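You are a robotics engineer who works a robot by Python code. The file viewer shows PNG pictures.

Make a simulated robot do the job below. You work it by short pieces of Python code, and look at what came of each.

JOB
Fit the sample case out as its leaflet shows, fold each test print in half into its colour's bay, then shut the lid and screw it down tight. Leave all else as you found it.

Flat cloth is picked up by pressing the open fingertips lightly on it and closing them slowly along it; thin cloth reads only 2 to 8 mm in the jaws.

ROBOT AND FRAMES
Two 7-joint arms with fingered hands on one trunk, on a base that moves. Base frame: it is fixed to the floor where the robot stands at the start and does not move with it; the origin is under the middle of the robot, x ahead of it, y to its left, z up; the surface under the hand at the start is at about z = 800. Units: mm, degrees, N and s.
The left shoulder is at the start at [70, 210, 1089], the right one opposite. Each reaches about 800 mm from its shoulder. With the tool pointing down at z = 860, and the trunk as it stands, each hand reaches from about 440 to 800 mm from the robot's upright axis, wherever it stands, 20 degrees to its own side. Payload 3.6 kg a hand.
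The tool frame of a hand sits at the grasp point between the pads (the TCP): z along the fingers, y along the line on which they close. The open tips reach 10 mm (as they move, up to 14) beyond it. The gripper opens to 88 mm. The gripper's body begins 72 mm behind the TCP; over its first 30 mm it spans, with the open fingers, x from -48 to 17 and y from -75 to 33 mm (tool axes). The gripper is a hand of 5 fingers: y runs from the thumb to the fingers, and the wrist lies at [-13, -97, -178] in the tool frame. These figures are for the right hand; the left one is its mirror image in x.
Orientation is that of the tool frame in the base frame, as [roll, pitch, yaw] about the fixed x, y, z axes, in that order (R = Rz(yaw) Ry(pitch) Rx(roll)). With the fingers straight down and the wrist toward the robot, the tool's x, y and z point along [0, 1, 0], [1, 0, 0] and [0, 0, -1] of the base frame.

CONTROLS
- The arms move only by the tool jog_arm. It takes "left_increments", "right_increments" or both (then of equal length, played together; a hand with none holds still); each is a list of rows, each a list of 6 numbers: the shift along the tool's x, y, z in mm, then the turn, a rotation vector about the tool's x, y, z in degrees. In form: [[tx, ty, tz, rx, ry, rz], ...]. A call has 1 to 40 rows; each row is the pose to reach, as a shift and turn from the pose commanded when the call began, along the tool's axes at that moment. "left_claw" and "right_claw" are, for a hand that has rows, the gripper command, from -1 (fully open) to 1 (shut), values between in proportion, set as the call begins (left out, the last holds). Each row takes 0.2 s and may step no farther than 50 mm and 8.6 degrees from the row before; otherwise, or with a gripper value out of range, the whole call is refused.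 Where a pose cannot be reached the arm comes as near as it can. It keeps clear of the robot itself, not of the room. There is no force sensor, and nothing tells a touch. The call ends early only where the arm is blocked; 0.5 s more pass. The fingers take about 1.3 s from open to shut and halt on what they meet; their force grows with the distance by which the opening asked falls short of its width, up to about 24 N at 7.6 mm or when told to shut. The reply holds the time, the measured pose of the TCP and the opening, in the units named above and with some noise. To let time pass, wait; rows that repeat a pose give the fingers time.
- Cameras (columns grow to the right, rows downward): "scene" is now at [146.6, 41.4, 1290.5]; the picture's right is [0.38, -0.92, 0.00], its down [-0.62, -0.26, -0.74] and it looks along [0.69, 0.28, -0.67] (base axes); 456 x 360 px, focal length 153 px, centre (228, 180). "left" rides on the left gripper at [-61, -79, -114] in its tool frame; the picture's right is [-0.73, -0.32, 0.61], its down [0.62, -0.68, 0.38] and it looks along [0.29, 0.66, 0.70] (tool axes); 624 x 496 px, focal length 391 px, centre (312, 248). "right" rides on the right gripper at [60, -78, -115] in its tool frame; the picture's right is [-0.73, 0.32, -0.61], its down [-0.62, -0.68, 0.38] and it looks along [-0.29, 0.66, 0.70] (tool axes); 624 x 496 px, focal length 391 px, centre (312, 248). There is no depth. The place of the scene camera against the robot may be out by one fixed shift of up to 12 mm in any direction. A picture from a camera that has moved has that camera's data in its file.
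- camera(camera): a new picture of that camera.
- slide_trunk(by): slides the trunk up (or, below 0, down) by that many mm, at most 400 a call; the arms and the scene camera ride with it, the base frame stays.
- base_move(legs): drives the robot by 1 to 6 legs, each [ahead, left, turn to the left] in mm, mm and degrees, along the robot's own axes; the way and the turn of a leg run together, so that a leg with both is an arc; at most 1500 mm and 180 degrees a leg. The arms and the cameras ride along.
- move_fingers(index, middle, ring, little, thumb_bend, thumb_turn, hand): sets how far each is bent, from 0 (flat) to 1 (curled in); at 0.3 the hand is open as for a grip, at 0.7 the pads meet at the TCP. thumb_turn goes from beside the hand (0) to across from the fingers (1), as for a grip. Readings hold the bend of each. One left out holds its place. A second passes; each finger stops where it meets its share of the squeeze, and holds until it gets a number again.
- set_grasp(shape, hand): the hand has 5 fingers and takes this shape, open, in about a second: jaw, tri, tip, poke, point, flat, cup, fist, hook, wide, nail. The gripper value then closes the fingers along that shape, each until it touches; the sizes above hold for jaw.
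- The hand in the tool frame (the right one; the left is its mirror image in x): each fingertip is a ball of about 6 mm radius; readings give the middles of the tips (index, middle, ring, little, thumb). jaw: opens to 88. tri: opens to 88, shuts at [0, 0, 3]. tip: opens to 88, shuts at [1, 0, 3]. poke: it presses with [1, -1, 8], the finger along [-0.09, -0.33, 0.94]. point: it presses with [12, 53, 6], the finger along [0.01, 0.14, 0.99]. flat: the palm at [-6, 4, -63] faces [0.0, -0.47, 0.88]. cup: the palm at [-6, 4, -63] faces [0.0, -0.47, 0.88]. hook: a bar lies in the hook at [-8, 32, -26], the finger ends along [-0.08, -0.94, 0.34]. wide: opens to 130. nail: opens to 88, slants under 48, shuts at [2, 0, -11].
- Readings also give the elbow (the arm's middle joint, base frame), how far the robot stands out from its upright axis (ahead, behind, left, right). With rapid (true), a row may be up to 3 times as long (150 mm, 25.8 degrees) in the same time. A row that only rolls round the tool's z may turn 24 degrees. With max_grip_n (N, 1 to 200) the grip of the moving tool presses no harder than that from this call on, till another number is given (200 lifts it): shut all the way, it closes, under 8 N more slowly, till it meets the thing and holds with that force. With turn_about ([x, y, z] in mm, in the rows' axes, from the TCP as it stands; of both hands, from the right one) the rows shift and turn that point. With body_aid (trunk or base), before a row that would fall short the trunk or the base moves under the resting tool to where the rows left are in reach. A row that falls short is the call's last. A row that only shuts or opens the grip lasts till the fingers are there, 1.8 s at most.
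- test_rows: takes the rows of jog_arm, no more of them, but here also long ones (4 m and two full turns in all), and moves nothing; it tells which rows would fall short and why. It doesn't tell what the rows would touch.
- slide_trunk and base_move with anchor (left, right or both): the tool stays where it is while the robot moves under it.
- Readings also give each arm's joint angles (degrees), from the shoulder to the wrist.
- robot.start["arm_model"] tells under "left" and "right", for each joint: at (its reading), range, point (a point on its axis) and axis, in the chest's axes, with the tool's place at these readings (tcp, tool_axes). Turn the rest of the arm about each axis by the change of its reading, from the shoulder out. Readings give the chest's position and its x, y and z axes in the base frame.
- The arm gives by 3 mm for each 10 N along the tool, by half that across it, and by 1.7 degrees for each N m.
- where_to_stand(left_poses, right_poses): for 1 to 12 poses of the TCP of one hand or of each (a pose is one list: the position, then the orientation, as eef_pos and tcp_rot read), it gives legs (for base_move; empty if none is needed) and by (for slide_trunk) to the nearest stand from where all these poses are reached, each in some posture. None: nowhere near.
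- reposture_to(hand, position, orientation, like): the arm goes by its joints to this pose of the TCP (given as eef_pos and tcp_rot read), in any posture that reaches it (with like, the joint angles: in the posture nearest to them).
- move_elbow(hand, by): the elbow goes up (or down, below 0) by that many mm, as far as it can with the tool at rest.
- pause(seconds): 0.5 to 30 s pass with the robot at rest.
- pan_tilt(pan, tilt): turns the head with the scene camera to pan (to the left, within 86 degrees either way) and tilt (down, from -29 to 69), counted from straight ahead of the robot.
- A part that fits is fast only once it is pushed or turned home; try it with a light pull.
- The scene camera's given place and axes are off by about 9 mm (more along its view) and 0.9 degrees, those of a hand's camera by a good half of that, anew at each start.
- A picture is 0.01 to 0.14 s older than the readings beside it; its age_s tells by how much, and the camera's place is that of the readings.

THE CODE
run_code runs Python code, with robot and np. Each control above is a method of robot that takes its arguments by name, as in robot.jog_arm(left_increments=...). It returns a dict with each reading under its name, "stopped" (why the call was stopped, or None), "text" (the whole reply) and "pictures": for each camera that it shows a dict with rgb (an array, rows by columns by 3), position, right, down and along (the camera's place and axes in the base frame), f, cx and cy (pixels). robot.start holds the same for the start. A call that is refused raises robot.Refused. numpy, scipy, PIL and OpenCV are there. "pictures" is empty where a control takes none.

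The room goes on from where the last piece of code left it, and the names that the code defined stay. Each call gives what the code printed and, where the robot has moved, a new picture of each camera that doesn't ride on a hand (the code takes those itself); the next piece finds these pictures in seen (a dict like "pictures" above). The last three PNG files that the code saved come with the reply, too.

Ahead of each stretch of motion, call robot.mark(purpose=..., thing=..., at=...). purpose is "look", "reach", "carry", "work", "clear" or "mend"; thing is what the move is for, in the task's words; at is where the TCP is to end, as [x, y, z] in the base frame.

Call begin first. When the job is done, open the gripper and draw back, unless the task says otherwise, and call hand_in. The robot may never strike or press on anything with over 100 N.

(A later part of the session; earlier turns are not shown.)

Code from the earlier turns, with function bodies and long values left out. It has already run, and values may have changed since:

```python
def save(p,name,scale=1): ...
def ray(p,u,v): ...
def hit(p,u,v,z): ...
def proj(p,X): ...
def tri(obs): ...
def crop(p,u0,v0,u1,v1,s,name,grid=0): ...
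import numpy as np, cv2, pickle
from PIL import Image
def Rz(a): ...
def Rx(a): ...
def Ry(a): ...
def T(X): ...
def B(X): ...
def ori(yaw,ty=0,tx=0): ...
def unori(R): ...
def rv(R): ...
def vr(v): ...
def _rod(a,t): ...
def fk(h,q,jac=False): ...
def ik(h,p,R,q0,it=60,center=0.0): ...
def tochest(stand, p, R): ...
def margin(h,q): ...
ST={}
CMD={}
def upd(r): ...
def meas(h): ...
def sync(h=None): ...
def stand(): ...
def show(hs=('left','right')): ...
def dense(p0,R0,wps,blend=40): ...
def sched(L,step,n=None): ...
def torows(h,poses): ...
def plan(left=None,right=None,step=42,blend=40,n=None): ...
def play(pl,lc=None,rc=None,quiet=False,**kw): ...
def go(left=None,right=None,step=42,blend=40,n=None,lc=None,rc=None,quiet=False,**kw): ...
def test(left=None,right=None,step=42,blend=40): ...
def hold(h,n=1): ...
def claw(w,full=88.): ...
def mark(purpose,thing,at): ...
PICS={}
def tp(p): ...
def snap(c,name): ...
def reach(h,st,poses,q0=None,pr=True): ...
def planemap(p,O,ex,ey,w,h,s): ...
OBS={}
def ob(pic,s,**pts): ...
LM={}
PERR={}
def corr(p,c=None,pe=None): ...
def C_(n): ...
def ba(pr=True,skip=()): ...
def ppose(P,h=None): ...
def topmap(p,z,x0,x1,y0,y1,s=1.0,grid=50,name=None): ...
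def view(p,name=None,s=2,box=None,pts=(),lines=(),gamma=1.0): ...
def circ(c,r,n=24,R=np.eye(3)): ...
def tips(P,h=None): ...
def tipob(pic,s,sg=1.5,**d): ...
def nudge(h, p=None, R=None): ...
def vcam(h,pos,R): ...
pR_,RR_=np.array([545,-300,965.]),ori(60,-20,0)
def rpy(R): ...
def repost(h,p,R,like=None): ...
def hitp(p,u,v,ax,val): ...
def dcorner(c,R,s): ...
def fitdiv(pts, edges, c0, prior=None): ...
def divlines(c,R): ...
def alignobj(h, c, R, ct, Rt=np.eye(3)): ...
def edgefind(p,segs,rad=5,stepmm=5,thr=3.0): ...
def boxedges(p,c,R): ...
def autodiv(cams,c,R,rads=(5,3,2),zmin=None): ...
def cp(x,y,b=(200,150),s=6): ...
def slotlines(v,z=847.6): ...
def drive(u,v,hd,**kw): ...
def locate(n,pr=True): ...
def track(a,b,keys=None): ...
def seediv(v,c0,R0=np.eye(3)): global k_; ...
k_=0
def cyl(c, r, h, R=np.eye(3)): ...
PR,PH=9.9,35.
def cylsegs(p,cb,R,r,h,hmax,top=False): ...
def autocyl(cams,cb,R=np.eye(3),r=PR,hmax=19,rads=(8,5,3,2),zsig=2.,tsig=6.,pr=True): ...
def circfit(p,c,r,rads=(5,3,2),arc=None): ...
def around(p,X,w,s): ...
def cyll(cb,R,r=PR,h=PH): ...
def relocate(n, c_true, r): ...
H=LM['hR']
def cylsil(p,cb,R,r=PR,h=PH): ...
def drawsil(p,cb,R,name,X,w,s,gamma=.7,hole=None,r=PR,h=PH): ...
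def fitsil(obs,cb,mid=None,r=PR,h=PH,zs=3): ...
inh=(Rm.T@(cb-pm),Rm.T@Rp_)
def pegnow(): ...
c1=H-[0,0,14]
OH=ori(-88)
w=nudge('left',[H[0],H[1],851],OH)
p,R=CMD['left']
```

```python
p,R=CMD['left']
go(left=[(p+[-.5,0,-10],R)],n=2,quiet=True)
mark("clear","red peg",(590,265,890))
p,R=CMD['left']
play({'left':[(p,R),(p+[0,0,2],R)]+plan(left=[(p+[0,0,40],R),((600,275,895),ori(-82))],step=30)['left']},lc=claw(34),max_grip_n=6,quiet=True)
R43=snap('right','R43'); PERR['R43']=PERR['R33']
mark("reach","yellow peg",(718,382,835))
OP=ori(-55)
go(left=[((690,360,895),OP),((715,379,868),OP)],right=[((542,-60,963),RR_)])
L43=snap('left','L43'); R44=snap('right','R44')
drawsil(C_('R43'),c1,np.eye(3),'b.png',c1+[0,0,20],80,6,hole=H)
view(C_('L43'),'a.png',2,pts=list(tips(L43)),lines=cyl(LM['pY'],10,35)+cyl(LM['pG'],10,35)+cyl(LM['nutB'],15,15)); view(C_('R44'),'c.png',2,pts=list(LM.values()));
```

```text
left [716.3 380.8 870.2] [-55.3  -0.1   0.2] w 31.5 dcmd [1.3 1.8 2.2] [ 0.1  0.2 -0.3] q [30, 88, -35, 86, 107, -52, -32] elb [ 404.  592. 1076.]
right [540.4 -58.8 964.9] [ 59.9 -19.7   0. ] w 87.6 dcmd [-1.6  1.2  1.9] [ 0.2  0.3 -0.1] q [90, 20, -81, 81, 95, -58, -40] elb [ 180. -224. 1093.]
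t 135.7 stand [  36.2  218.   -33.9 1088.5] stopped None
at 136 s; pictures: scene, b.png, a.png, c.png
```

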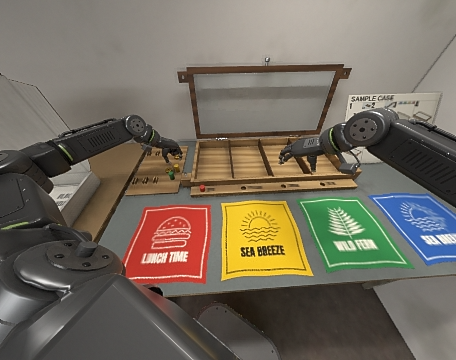

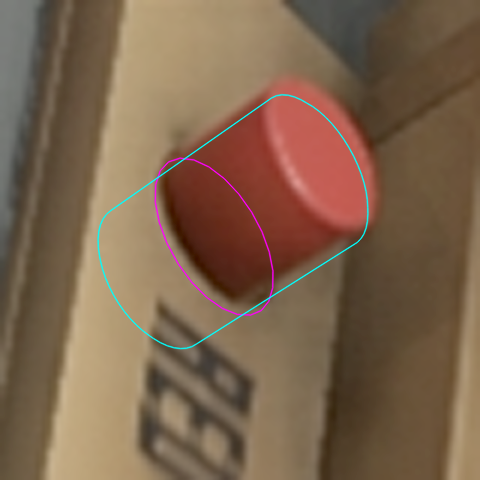

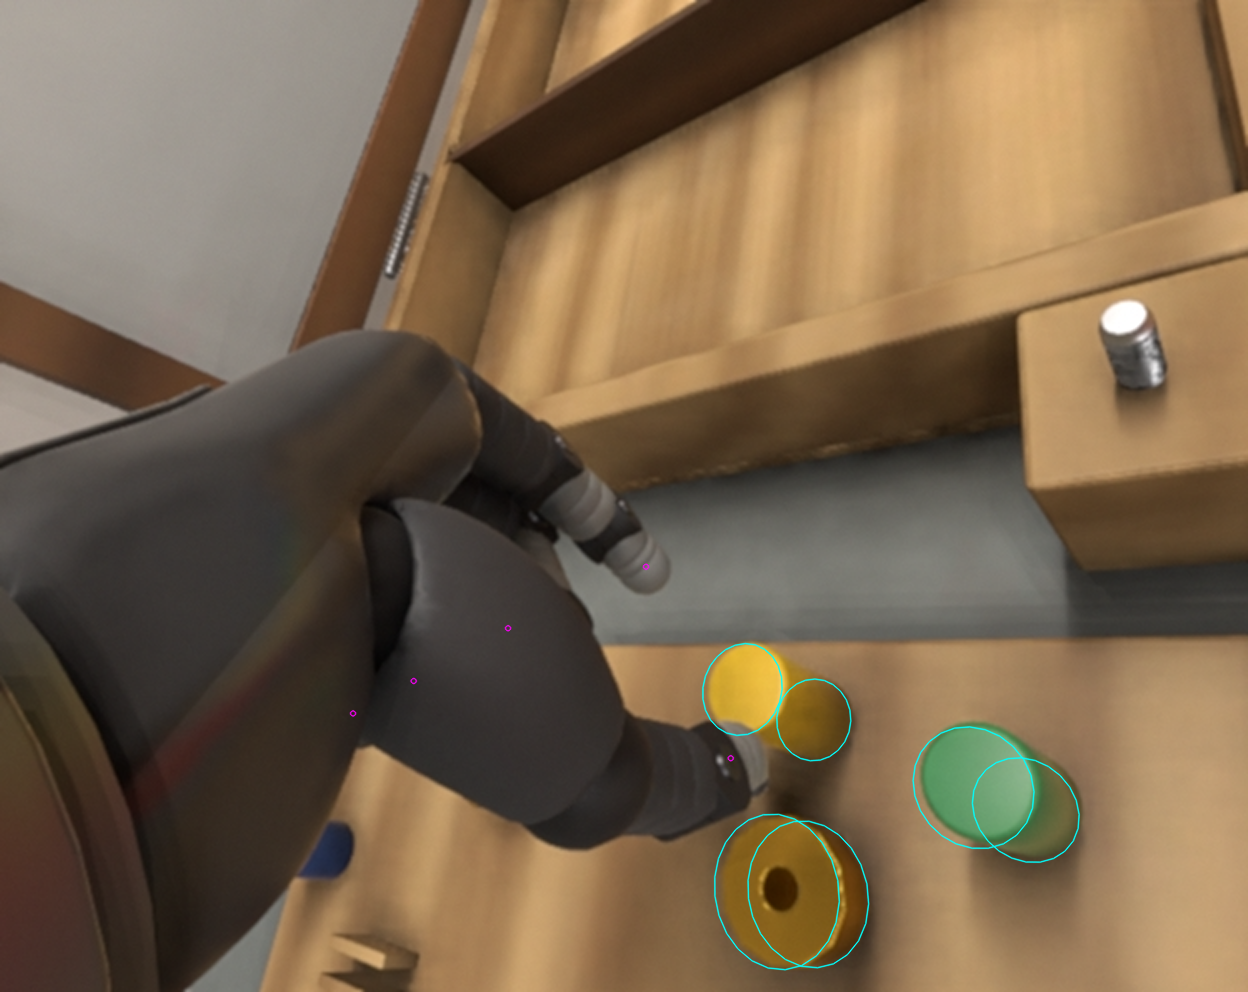

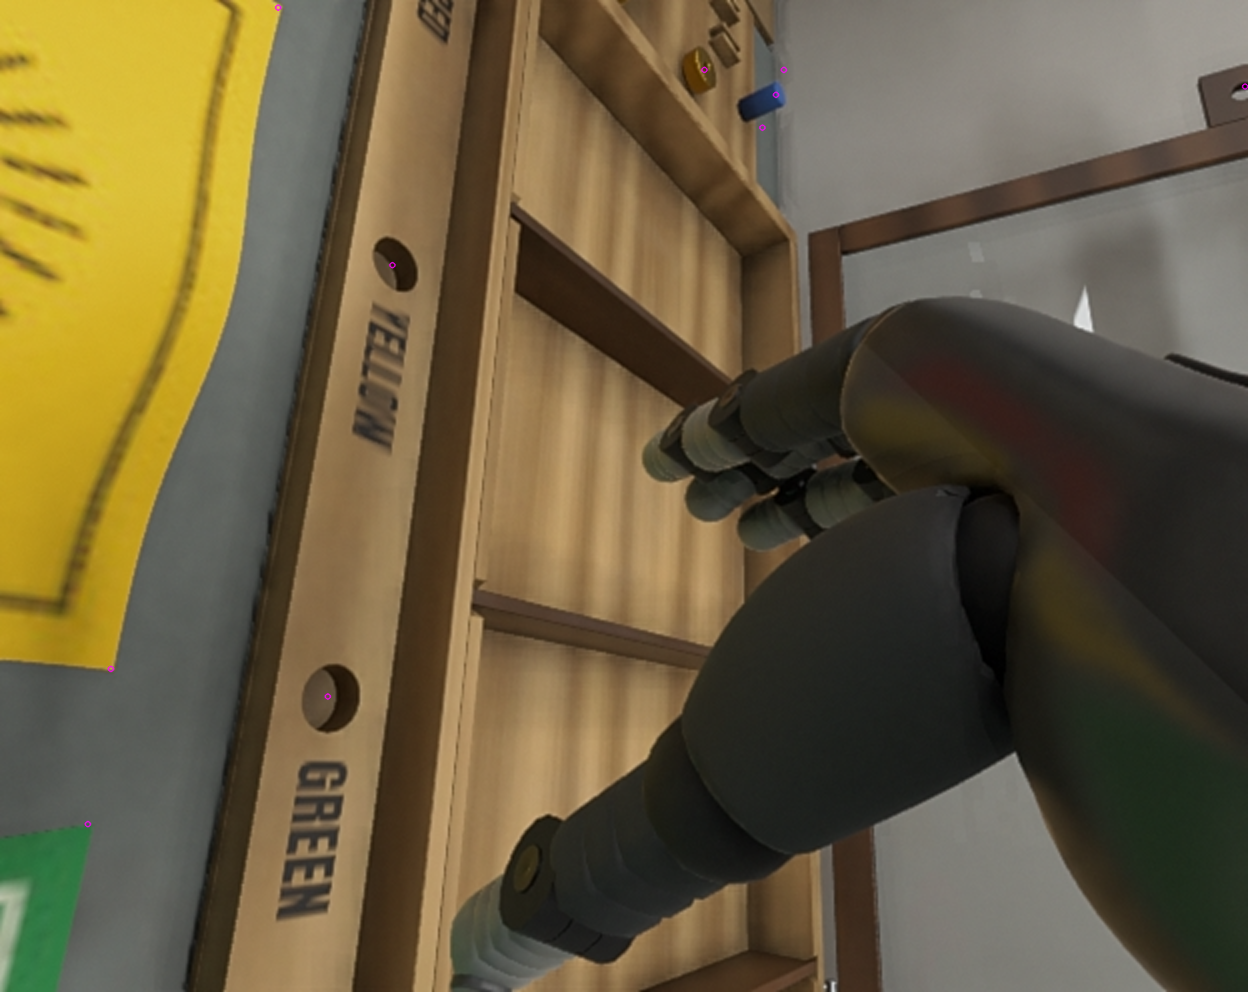

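```python
def pickpeg(key,name,R,pic):
    top=LM[key]
    cb,_=autocyl([C_(pic)],top-[0,0,PH],hmax=33,rads=(5,3,2),zsig=.05,tsig=.05)
    g=np.r_[cb[:2],834.3]
    w=nudge('left',g,R); w=(w[0]-[0,0,.7],w[1])
    go(left=[(w[0]+[0,0,18],w[1]),w],step=18,blend=8)
    e=(g-meas('left')[0])*[1,1,0]; w=(w[0]+e*.8,w[1])
    play({'left':[w]*3},lc=1,max_grip_n=6); print(ST['left_fingertips'])
    pm,Rm=meas('left'); return (Rm.T@(cb-pm),Rm.T)
def seepeg(H,rn0=None):
    global k_,inh
    k_+=1; ln,rn='Lp%d'%k_,'Rp%d'%k_
    snap('left',ln); snap('right',rn)
    print('hole offs',relocate(ln,H,10.7),relocate(rn,H,10.7))
    c1,R1=pegnow(); c1=c1+PERR[ln][:3]
    cb,R=autocyl([C_(ln),C_(rn)],c1,R1,hmax=12,zsig=1.,tsig=3.)
    print('pred',c1-H,'fit',cb-H)
    a,b1=drawsil(C_(ln),cb,R,None,cb,160,5,hole=H); b,b2=drawsil(C_(rn),cb,R,None,cb+[0,0,10],80,10,hole=H); print(b1,b2)
    Image.fromarray(np.hstack([a,b])).save('a.png')
    return cb,R
inh=pickpeg('pY','yellow peg',OP,'L43')
H=LM['hY']; mark("carry","yellow peg",H+[0,0,14])
p,R=CMD['left']
go(left=[(p+[0,0,58],R),((610,150,893),ori(-85)),((581,94.5,878),OH),((581,94.5,853),OH)],step=38,blend=20)
print(ST['left_fingertips'])
cb,Rp_=seepeg(H)
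```

```text
cyl bottom [717.16 382.06 806.44] tilt [-0.  0.] n 60 med 0.20
left [716.4 384.4 835. ] [-54.8   0.1  -0.1] w 31.5 dcmd [0.5 4.1 3.6] [ 0.1  0.1 -0.1] q [27, 87, -37, 85, 108, -46, -34] elb [ 407.  588. 1067.]
t 136.9 stand [  36.2  217.9  -33.9 1088.5] stopped None
left [717.8 381.8 833.3] [-54.8   0.1   0. ] w 13.6 dcmd [1.3 3.3 1.9] [ 0.2  0.1 -0.1] q [27, 86, -37, 85, 108, -47, -34] elb [ 409.  590. 1066.]
t 138.1 stand [  36.3  218.   -33.9 1088.4] stopped None
[[-0.4, 11.0, 4.2], [6.6, -3.1, -41.5], [21.4, -6.3, -48.6], [30.7, -5.9, -53.5], [-0.3, -17.1, 3.2]]
left [580.3  96.  858. ] [-88.3   0.1   0.1] w 10.8 dcmd [-0.7  1.5  5. ] [ 0.1 -0.1 -0.3] q [52, 55, -49, 104, 81, -67, -16] elb [476. 459. 985.]
t 141.0 stand [  34.7  217.5  -33.9 1088.5] stopped None
[[-0.4, 11.0, 4.2], [6.8, -2.4, -49.6], [20.7, -4.1, -54.7], [30.6, -5.1, -59.2], [-1.2, -16.1, 2.7]]
hole offs (array([0.5, 0.7, 0. ]), 57) (array([1.6, 1.1, 0. ]), 81)
cyl bottom [580.29  98.51 832.35] tilt [0.59 0.47] n 65 med 0.14
pred [-3.16 -1.38  9.92] fit [-2.33  1.21 11.14]
(292, 262, 452, 422) (174, 81, 254, 161)
at 141 s; pictures: scene, a.png
```

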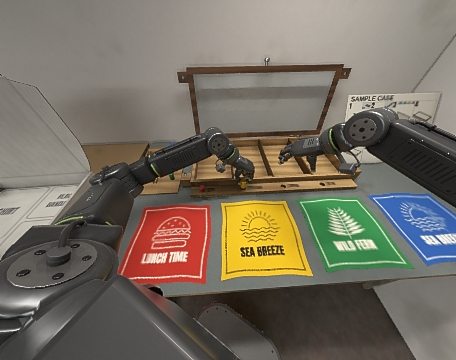

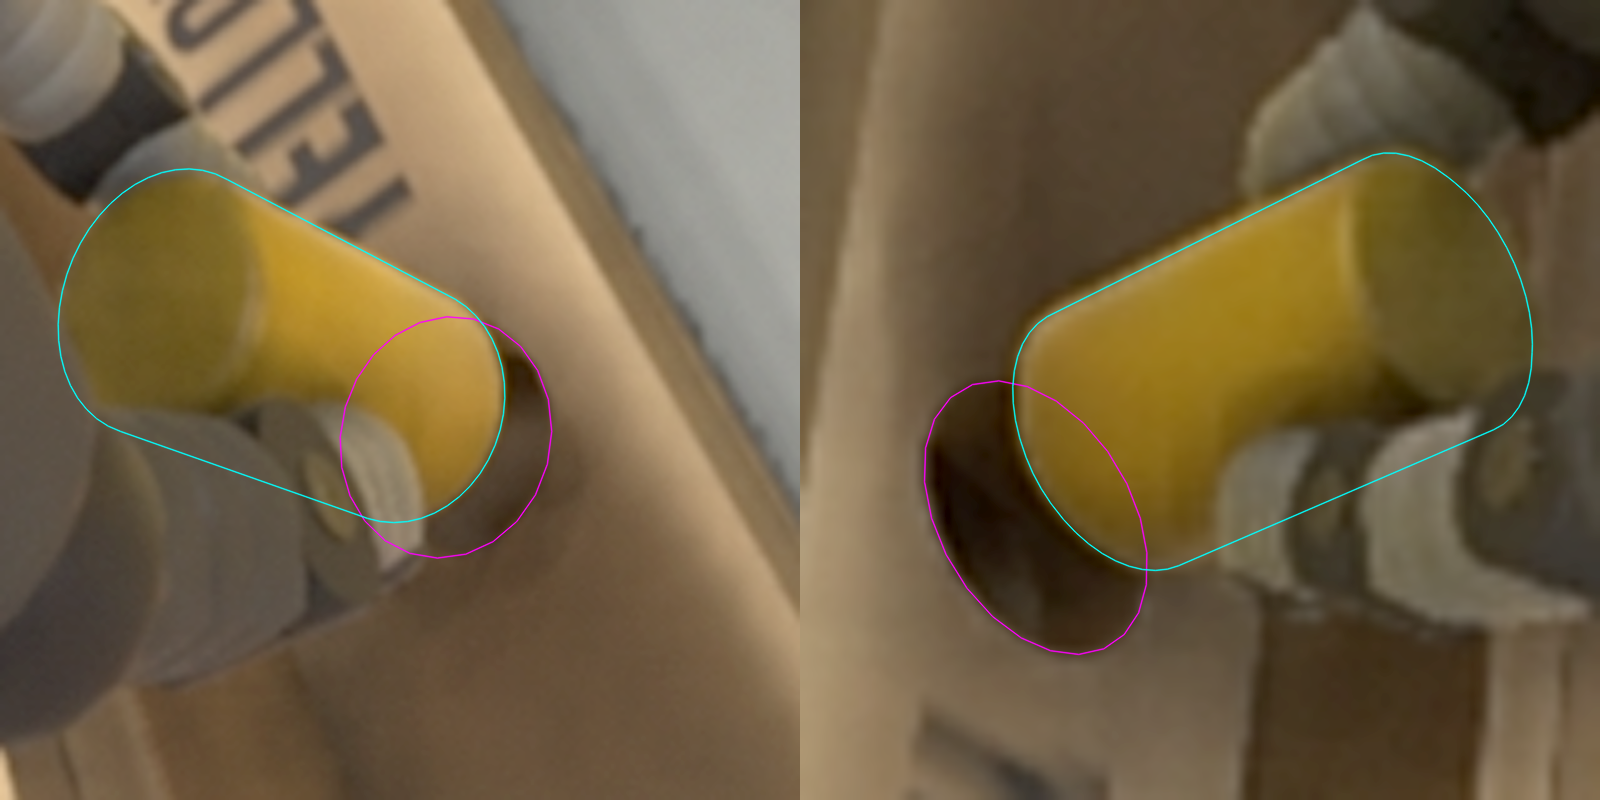

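```python
def enter(cb,Rp_,H):
    global inh,k_
    pm,Rm=meas('left'); inh=(Rm.T@(cb-pm),Rm.T@Rp_)
    w=alignobj('left',cb,Rp_,H+[0,0,3])
    go(left=[w],n=3,quiet=True)
    c1,R1_=pegnow(); print('peg',c1-H)
    p,R=CMD['left']; e=(H-c1)*[.7,.7,0]; dz=c1[2]-H[2]
    play({'left':[(p+e+[0,0,-1.5],R),(p+e+[0,0,-dz-2],R),(p+e+[0,0,-dz-6],R)]})
    c1,R1_=pegnow(); print('peg',c1-H)
    return showpeg(c1,R1_,H)
def showpeg(c1,R1_,H,name='a.png'):
    global k_
    l0,r0='Lp%d'%k_,'Rp%d'%k_; k_+=1; ln,rn='Lp%d'%k_,'Rp%d'%k_
    snap('left',ln); snap('right',rn); PERR[ln]=PERR[l0]; PERR[rn]=PERR[r0]
    a,b1=drawsil(C_(ln),c1,R1_,None,H+[0,0,8],160,4,hole=H); b,b2=drawsil(C_(rn),c1,R1_,None,H+[0,0,8],80,8,hole=H)
    Image.fromarray(np.hstack([a,b])).save(name)
mark("work","yellow peg",H+[0,0,13])
enter(cb,Rp_,H)
```

```text
peg [-0.82  1.08  0.21]
left [584.   95.1 840. ] [-88.3   0.3  -0.5] w 11.4 dcmd [0.3 2.3 1.3] [ 0.1  0.2 -0.3] q [50, 54, -49, 102, 80, -64, -18] elb [475. 459. 979.]
t 143.1 stand [  34.5  217.3  -33.9 1088.5] stopped None
peg [ 1.48  0.01 -6.89]
at 143 s; pictures: scene, a.png
```

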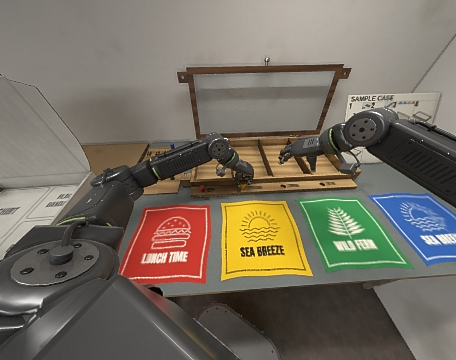

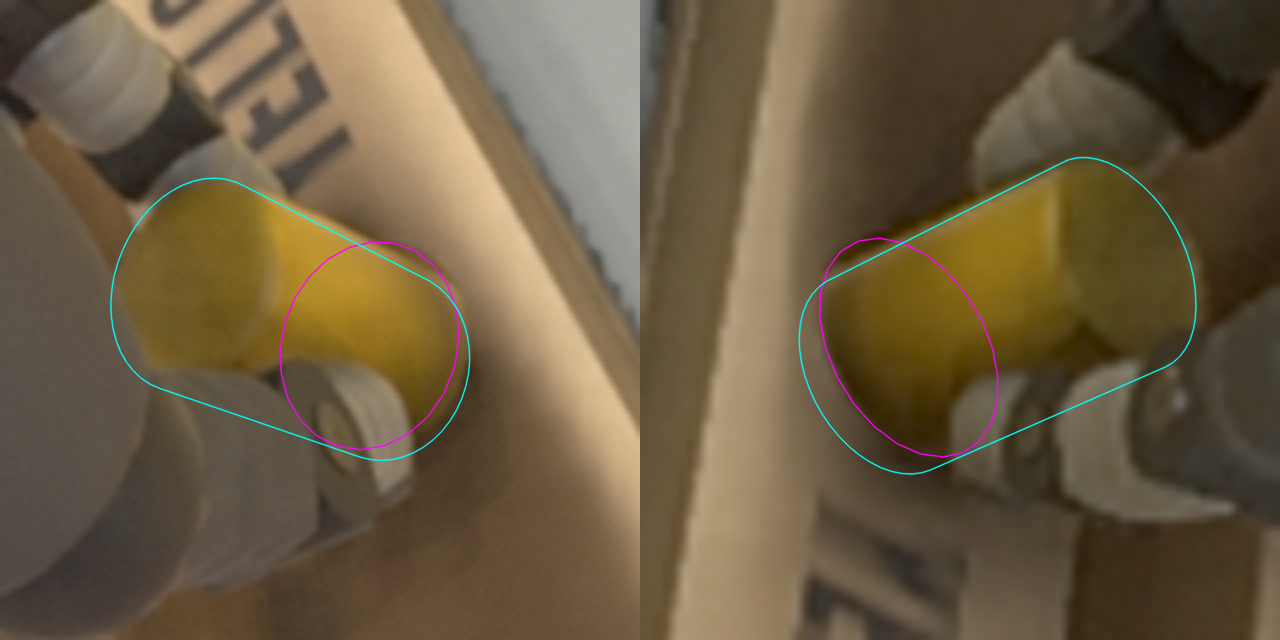

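```python
p,R=CMD['left']; p=p+[-1,0,0]
play({'left':[(p+[0,0,-d],R) for d in(3,6,9,12,14,14)]},lc=1,max_grip_n=200)
c1,R1_=pegnow(); print('peg',c1-H); showpeg(H-[0,0,14],np.eye(3),H,'a.png')
p,R=CMD['left']; zc=meas('left')[0][2]
play({'left':[(np.r_[p[:2],zc-2],R)]*2},lc=1,max_grip_n=2,quiet=True)
play({'left':[(np.r_[p[:2],zc+1],R),(np.r_[p[:2],zc+4],R)]})
showpeg(H-[0,0,14],np.eye(3),H,'b.png')
```

```text
left [584.5  96.  832.6] [-88.3   0.5  -0.7] w 9.3 dcmd [1.8 3.2 7.9] [-0.1 -0.1 -0.3] q [49, 54, -50, 102, 80, -63, -19] elb [472. 462. 976.]
t 144.3 stand [  31.5  217.6  -33.9 1089. ] stopped None
peg [  2.05   0.81 -14.3 ]
left [585.7  96.3 838.4] [-88.2   0.3  -0.6] w 11.5 dcmd [3.  3.5 1.8] [-0.   0.2 -0.2] q [50, 54, -49, 102, 80, -64, -18] elb [474. 462. 976.]
t 146.3 stand [  34.2  217.1  -33.9 1088.7] stopped None
at 146 s; pictures: scene, a.png, b.png
```

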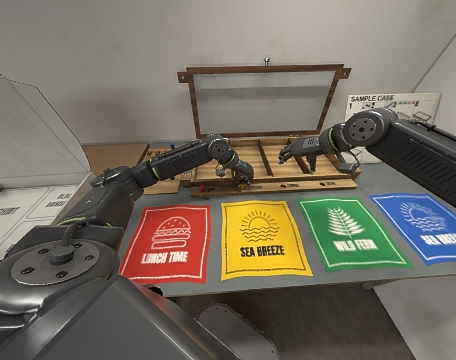

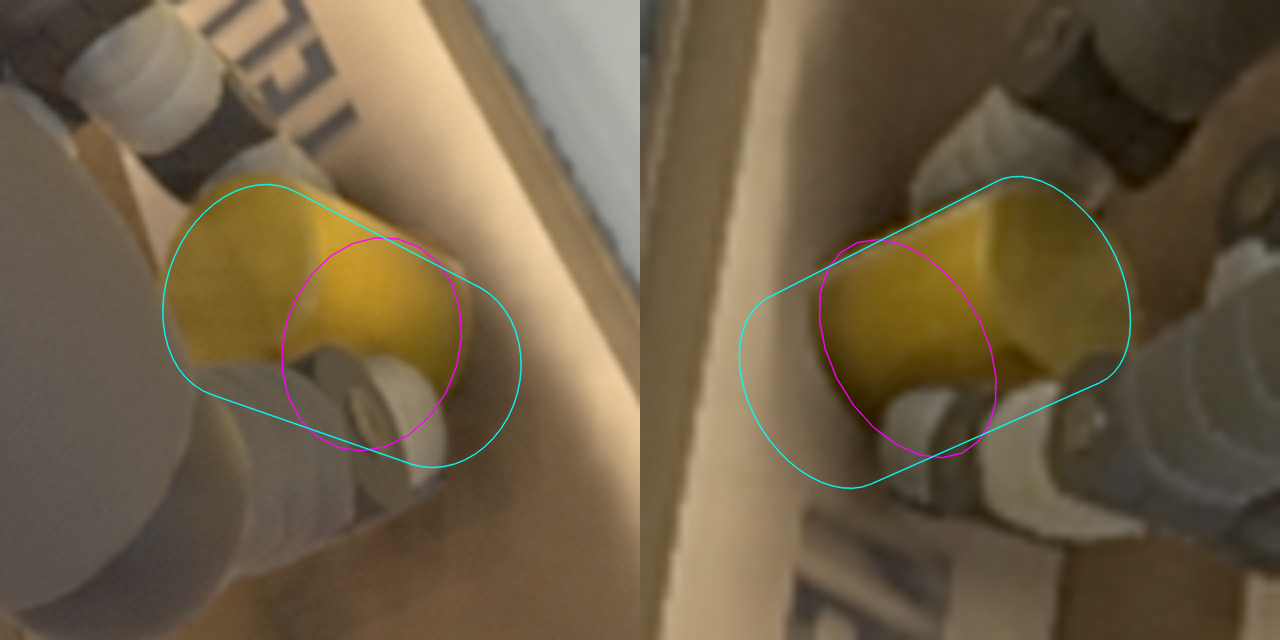

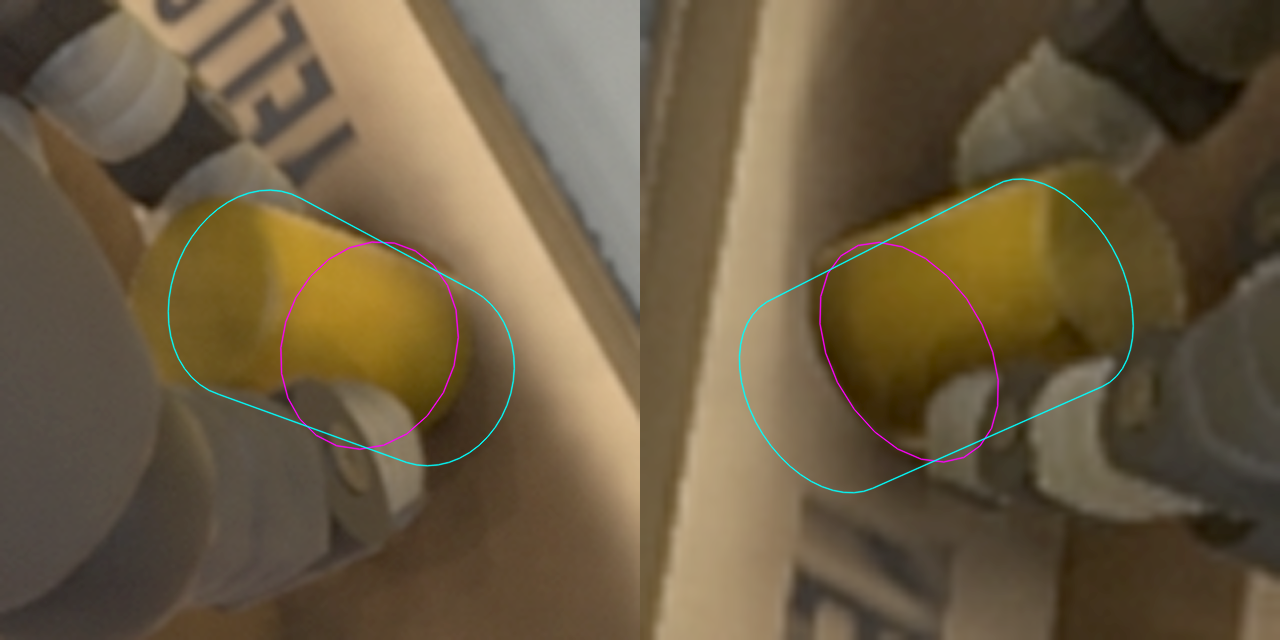

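```python
p,R=CMD['left']
go(left=[(p+[-1.5,0,-8.5],R)],n=2,quiet=True)
mark("clear","yellow peg",(590,110,890))
p,R=CMD['left']
play({'left':[(p,R),(p+[0,0,2],R)]+plan(left=[(p+[0,0,40],R),((595,125,893),ori(-84))],step=30)['left']},lc=claw(34),max_grip_n=6,quiet=True)
showpeg(H-[0,0,14],np.eye(3),H,'b.png')
mark("reach","green peg",(671,398,835))
OP=ori(-62)
go(left=[((655,375,895),OP),((668,394.5,868),OP)],right=[((544,-220,963),RR_)])
L45=snap('left','L45')
view(C_('L45'),'a.png',2,pts=list(tips(L45)),lines=cyl(LM['pG'],10,35)+cyl(LM['nutB'],15,15));
```

```text
left [670.  399.4 869. ] [-62.2  -0.1   0.1] w 34.1 dcmd [2.  4.9 1. ] [ 0.   0.1 -0.2] q [35, 99, -50, 94, 123, -45, -46] elb [ 378.  608. 1117.]
right [ 543.6 -221.9  964.2] [ 59.9 -19.7   0. ] w 87.6 dcmd [-0.4 -1.9  1.2] [ 0.2  0.3 -0.1] q [88, 23, -75, 55, 106, -68, -72] elb [ 167. -238. 1088.]
t 152.2 stand [  33.4  218.   -33.9 1088. ] stopped None
at 152 s; pictures: scene, b.png, a.png
```

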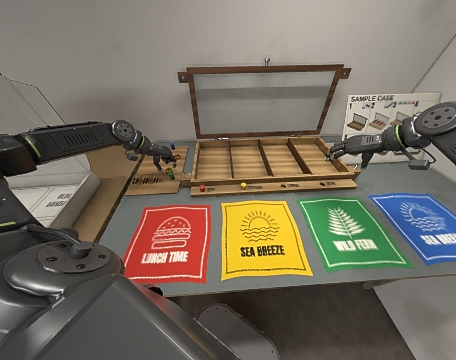

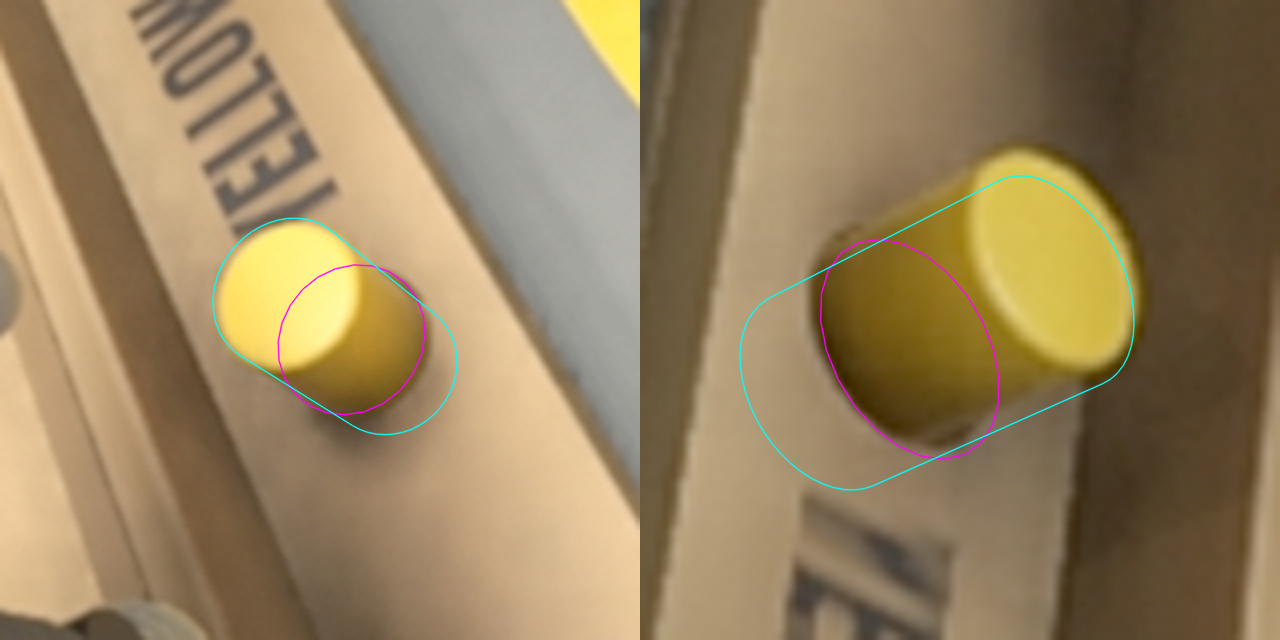

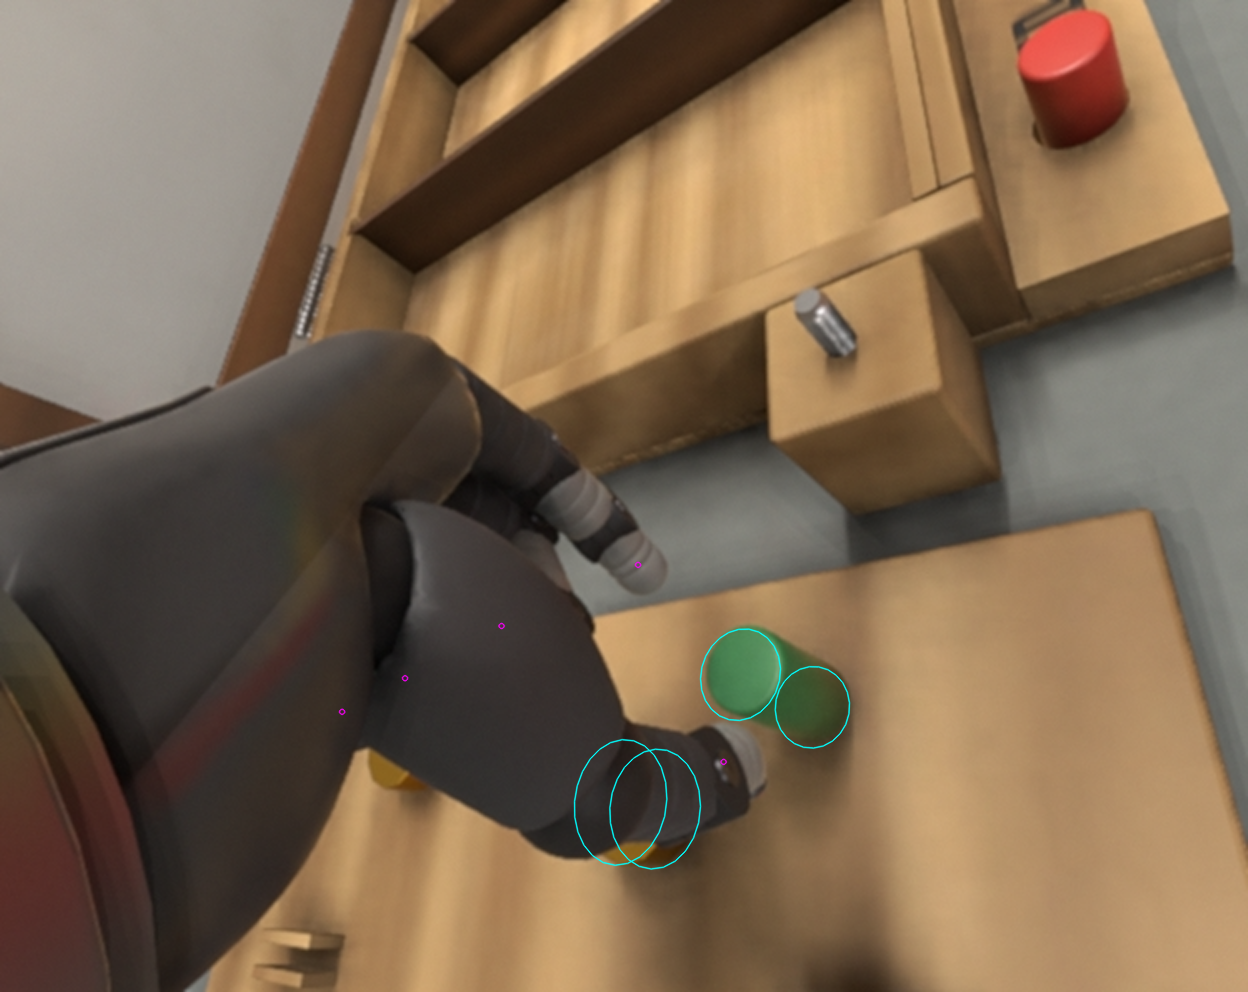

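```python
inh=pickpeg('pG','green peg',OP,'L45')
H=LM['hG']; mark("carry","green peg",H+[0,0,14])
p,R=CMD['left']
go(left=[(p+[0,0,62],R),((600,-10,893),ori(-85)),((582.5,-69,878),OH),((582.5,-69,852),OH)],step=40,blend=20)
print(ST['left_fingertips'])
cb,Rp_=seepeg(H)
```

```text
cyl bottom [669.75 397.02 806.41] tilt [ 0. -0.] n 64 med 0.18
left [668.3 395.8 833.4] [-61.7   0.    0.1] w 34.1 dcmd [0.5 3.7 0.8] [0.1 0.2 0.1] q [33, 97, -54, 94, 123, -40, -47] elb [ 382.  610. 1114.]
t 153.0 stand [  33.7  218.1  -33.9 1088. ] stopped None
left [669.6 399.1 834.7] [-61.7   0.1   0. ] w 14.9 dcmd [0.6 6.  2.1] [0.1 0.  0.1] q [34, 97, -54, 94, 123, -40, -47] elb [ 382.  610. 1114.]
t 154.1 stand [  33.5  217.9  -33.9 1088. ] stopped None
[[0.7, 11.9, 3.6], [6.5, -4.0, -39.8], [21.1, -6.1, -47.3], [30.5, -7.2, -51.9], [-0.1, -17.1, 2.2]]
left [582.6 -63.8 854.3] [-87.9  -0.1   0.1] w 14.4 dcmd [0.1 5.2 2.3] [0.1 0.1 0.1] q [65, 27, -59, 78, 72, -66, -13] elb [492. 305. 985.]
t 158.6 stand [  34.1  217.   -33.9 1088.6] stopped None
[[-0.1, 12.1, 2.7], [7.3, -1.0, -50.7], [21.1, -4.8, -55.7], [30.9, -5.0, -59.0], [-0.1, -16.4, 3.2]]
hole offs (array([-1.1,  0.5,  0. ]), 53) (array([-0.2,  1.5,  0. ]), 53)
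cyl bottom [582.56 -62.67 828.02] tilt [0.6  0.89] n 64 med 0.11
pred [ 0.41 -1.57  4.79] fit [0.06 2.03 6.81]
(293, 261, 453, 421) (170, 79, 250, 159)
at 159 s; pictures: scene, a.png
```

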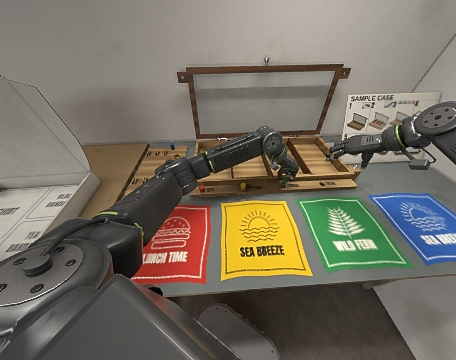

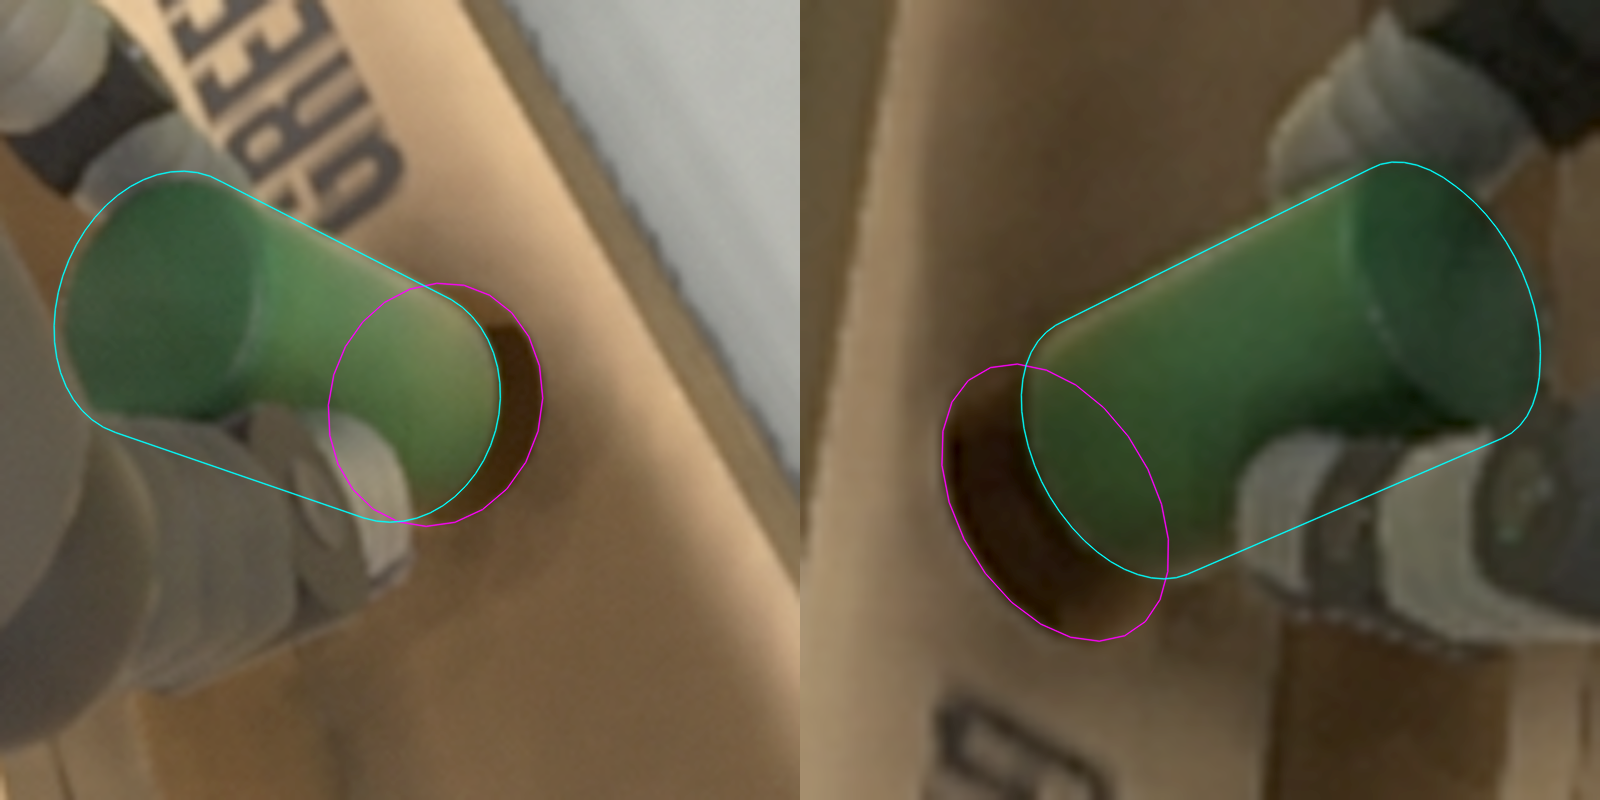

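```python
mark("work","green peg",H+[0,0,13])
enter(cb,Rp_,H)
```

```text
peg [-0.4  -1.51  3.31]
left [582.7 -65.2 840.2] [-87.8   0.7  -0.3] w 14.3 dcmd [0.4 4.5 1.3] [0.3 0.2 0.2] q [64, 27, -59, 78, 71, -64, -14] elb [491. 307. 978.]
t 160.6 stand [  34.   217.   -33.9 1088.6] stopped None
peg [ 0.48  0.5  -7.29]
at 161 s; pictures: scene, a.png
```

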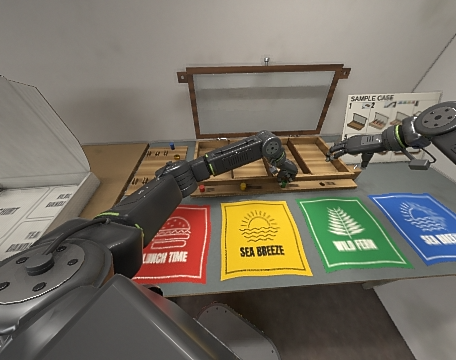

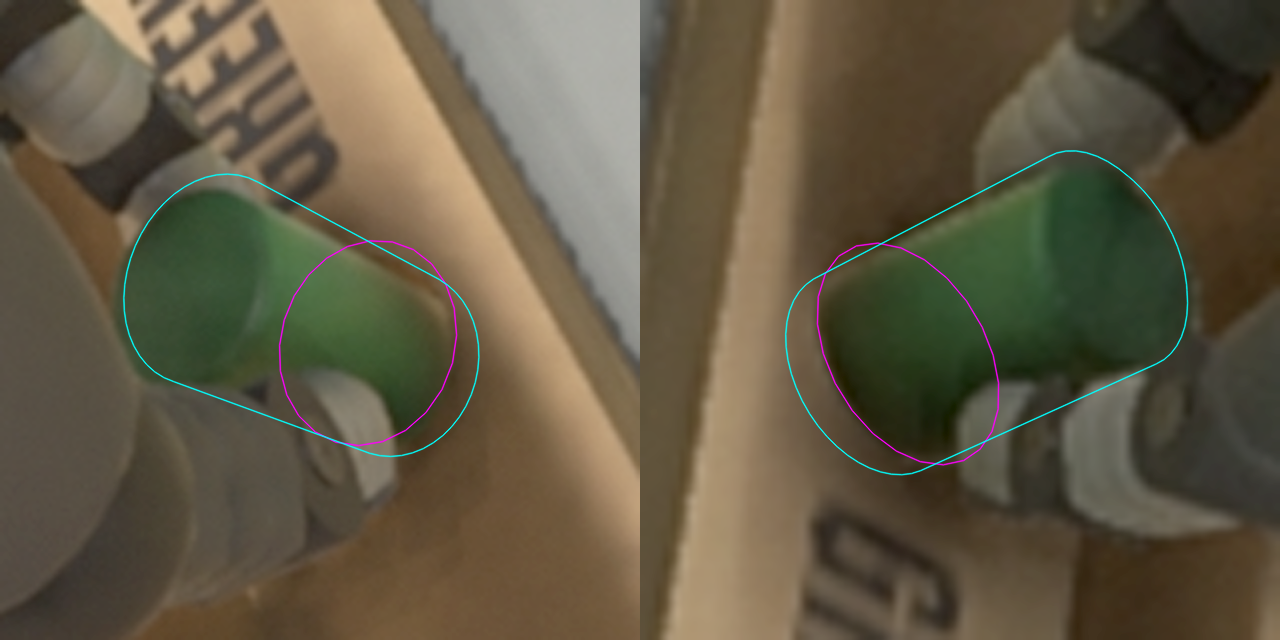

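```python
import inspect
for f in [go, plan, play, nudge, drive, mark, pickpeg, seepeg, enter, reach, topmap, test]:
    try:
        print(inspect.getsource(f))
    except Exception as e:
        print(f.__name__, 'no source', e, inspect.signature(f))
show()
```

```text
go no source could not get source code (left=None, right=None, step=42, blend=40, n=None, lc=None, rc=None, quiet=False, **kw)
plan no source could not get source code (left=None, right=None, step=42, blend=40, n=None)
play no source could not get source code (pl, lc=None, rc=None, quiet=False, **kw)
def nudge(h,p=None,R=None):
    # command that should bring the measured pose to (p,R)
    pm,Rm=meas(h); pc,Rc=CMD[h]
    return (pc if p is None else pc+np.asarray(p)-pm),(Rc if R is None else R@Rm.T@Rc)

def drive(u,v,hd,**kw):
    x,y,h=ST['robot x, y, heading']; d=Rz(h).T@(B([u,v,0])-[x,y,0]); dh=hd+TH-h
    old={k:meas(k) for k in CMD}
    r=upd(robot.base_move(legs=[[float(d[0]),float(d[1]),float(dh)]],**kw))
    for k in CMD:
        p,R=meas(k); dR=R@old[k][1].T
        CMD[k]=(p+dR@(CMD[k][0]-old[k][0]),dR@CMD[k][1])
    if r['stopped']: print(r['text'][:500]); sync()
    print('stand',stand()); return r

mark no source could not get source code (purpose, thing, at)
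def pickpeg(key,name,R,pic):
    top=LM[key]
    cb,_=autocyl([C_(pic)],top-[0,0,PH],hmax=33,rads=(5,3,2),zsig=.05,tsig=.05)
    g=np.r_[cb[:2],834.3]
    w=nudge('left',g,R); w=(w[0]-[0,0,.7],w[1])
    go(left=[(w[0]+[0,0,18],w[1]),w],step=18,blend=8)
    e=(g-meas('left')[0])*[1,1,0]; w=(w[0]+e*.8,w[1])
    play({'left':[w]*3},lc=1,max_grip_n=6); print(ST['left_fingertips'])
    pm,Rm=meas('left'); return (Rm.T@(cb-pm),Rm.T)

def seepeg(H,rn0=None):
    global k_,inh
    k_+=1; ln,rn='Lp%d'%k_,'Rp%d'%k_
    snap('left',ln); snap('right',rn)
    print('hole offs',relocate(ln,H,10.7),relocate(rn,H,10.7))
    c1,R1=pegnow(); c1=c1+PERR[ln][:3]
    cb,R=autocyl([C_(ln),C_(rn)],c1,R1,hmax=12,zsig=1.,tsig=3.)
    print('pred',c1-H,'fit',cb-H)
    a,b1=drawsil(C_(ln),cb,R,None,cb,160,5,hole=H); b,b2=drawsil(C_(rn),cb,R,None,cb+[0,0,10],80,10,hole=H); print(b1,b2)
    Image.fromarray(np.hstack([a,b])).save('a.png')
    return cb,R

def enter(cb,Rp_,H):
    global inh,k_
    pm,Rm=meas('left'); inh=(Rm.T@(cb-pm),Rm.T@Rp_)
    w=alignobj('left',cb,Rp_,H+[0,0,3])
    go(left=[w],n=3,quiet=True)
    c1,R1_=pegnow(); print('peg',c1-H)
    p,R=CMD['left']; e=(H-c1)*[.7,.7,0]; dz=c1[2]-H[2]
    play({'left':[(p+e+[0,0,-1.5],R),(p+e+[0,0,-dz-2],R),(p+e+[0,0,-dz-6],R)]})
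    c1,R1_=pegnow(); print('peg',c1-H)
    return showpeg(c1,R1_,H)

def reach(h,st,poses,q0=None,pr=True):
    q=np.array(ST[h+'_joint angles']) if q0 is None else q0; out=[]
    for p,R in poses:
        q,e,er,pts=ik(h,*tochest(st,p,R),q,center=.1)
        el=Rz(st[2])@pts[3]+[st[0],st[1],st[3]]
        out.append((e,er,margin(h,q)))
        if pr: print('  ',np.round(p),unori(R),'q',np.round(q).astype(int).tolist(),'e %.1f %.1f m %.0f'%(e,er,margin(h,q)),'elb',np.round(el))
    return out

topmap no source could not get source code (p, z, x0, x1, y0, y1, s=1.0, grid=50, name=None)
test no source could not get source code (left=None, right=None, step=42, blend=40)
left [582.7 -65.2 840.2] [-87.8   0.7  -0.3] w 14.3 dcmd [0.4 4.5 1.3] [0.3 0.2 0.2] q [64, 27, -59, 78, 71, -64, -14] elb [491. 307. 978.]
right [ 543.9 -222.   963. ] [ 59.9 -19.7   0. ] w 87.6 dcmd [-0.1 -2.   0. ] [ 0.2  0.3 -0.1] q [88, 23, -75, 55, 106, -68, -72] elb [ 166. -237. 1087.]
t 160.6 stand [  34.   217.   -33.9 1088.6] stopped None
at 161 s; pictures: none, as the robot has not moved
```

```python
H=LM['hG']
mark('work','green peg',[582.7,-65,833])
p,R=CMD['left']
play({'left':[(p+[0,0,-5],R),(p+[0,0,-10],R)]})
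c1,R1_=pegnow(); print('peg',c1-H)
print(showpeg(c1,R1_,H))
print(LM['pB'],OH, [k for k in PICS][-12:])
```

```text
left [583.8 -66.8 831.3] [-87.9   0.7  -0.5] w 14.4 dcmd [1.5 2.9 2.4] [0.1 0.2 0.1] q [63, 27, -59, 77, 70, -64, -14] elb [488. 306. 971.]
t 161.5 stand [  33.7  217.1  -33.9 1088.7] stopped None
peg [  1.59  -1.18 -16.2 ]
None
[902.95 437.65 841.37] [[ 1.    0.03  0.  ]
 [ 0.03 -1.    0.  ]
 [ 0.    0.   -1.  ]] ['Rp8', 'Lp9', 'Rp9', 'Lp10', 'Rp10', 'L45', 'Lp11', 'Rp11', 'Lp12', 'Rp12', 'Lp13', 'Rp13']
at 161 s; pictures: scene, a.png
```

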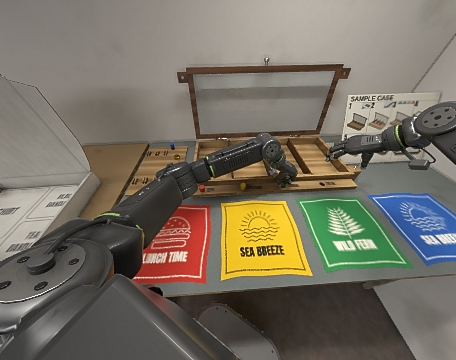

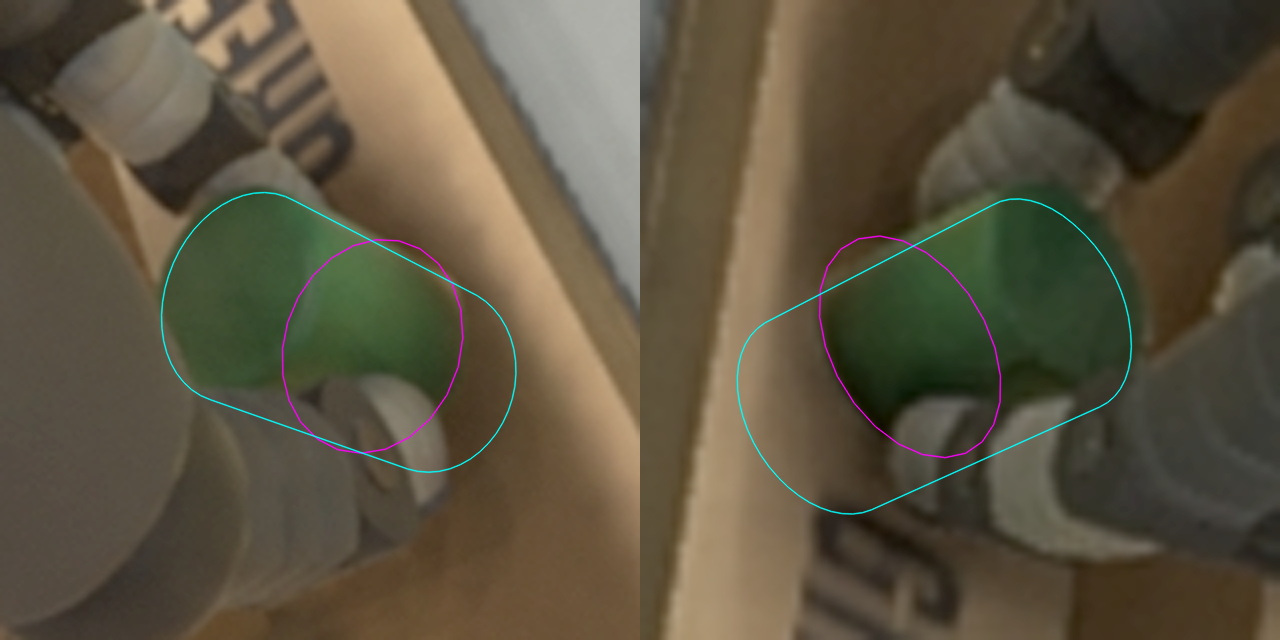

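```python
RB=ori(-5,0,-8); print(RB)
pB=LM['pB']
p,R=CMD['left']
path=[(p+[0,0,62],R),(np.array([700,200,925.]),ori(-45,0,-4)),(np.array([880,430,900.]),RB),(np.r_[pB[:2],868.],RB)]
reach('left',stand(),path+[(np.r_[pB[:2],834.],RB)])
for pp,RR in path: print('wrist',np.round(pp+RR@[13,-97,-178]))
print(ST['left_fingertips'])
im=view(C_('L45'),'a.png',s=1.5,pts=[LM['pB']])
```

```text
[[ 0.09  0.99  0.14]
 [ 1.   -0.09 -0.01]
 [ 0.    0.14 -0.99]]
   [582. -70. 891.] [-88.    0.9  -0.6] q [79, 31, -76, 78, 84, -59, -10] e 0.0 0.0 m 22 elb [ 508.  310. 1043.]
   [700. 200. 925.] [-45.   0.  -4.] q [78, 73, -74, 100, 75, -55, 18] e 0.0 0.0 m 26 elb [ 462.  523. 1073.]
   [880. 430. 900.] [-5.  0. -8.] q [74, 68, -69, 51, 72, -47, 15] e 0.0 0.0 m 34 elb [ 473.  505. 1062.]
   [903. 438. 868.] [-5.  0. -8.] q [72, 59, -63, 32, 75, -43, 1] e 0.0 0.0 m 30 elb [ 492.  461. 1047.]
   [903. 438. 834.] [-5.  0. -8.] q [68, 56, -58, 27, 75, -40, -3] e 0.0 0.0 m 25 elb [ 493.  448. 1031.]
wrist [ 589.   30. 1068.]
wrist [ 632.  286. 1096.]
wrist [ 761.  453. 1063.]
wrist [ 784.  461. 1031.]
[[-1.1, 11.0, 2.5], [7.3, -1.0, -50.7], [21.1, -4.8, -55.7], [30.9, -5.0, -59.0], [-1.1, -14.8, 1.4]]
at 161 s; pictures: a.png
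```

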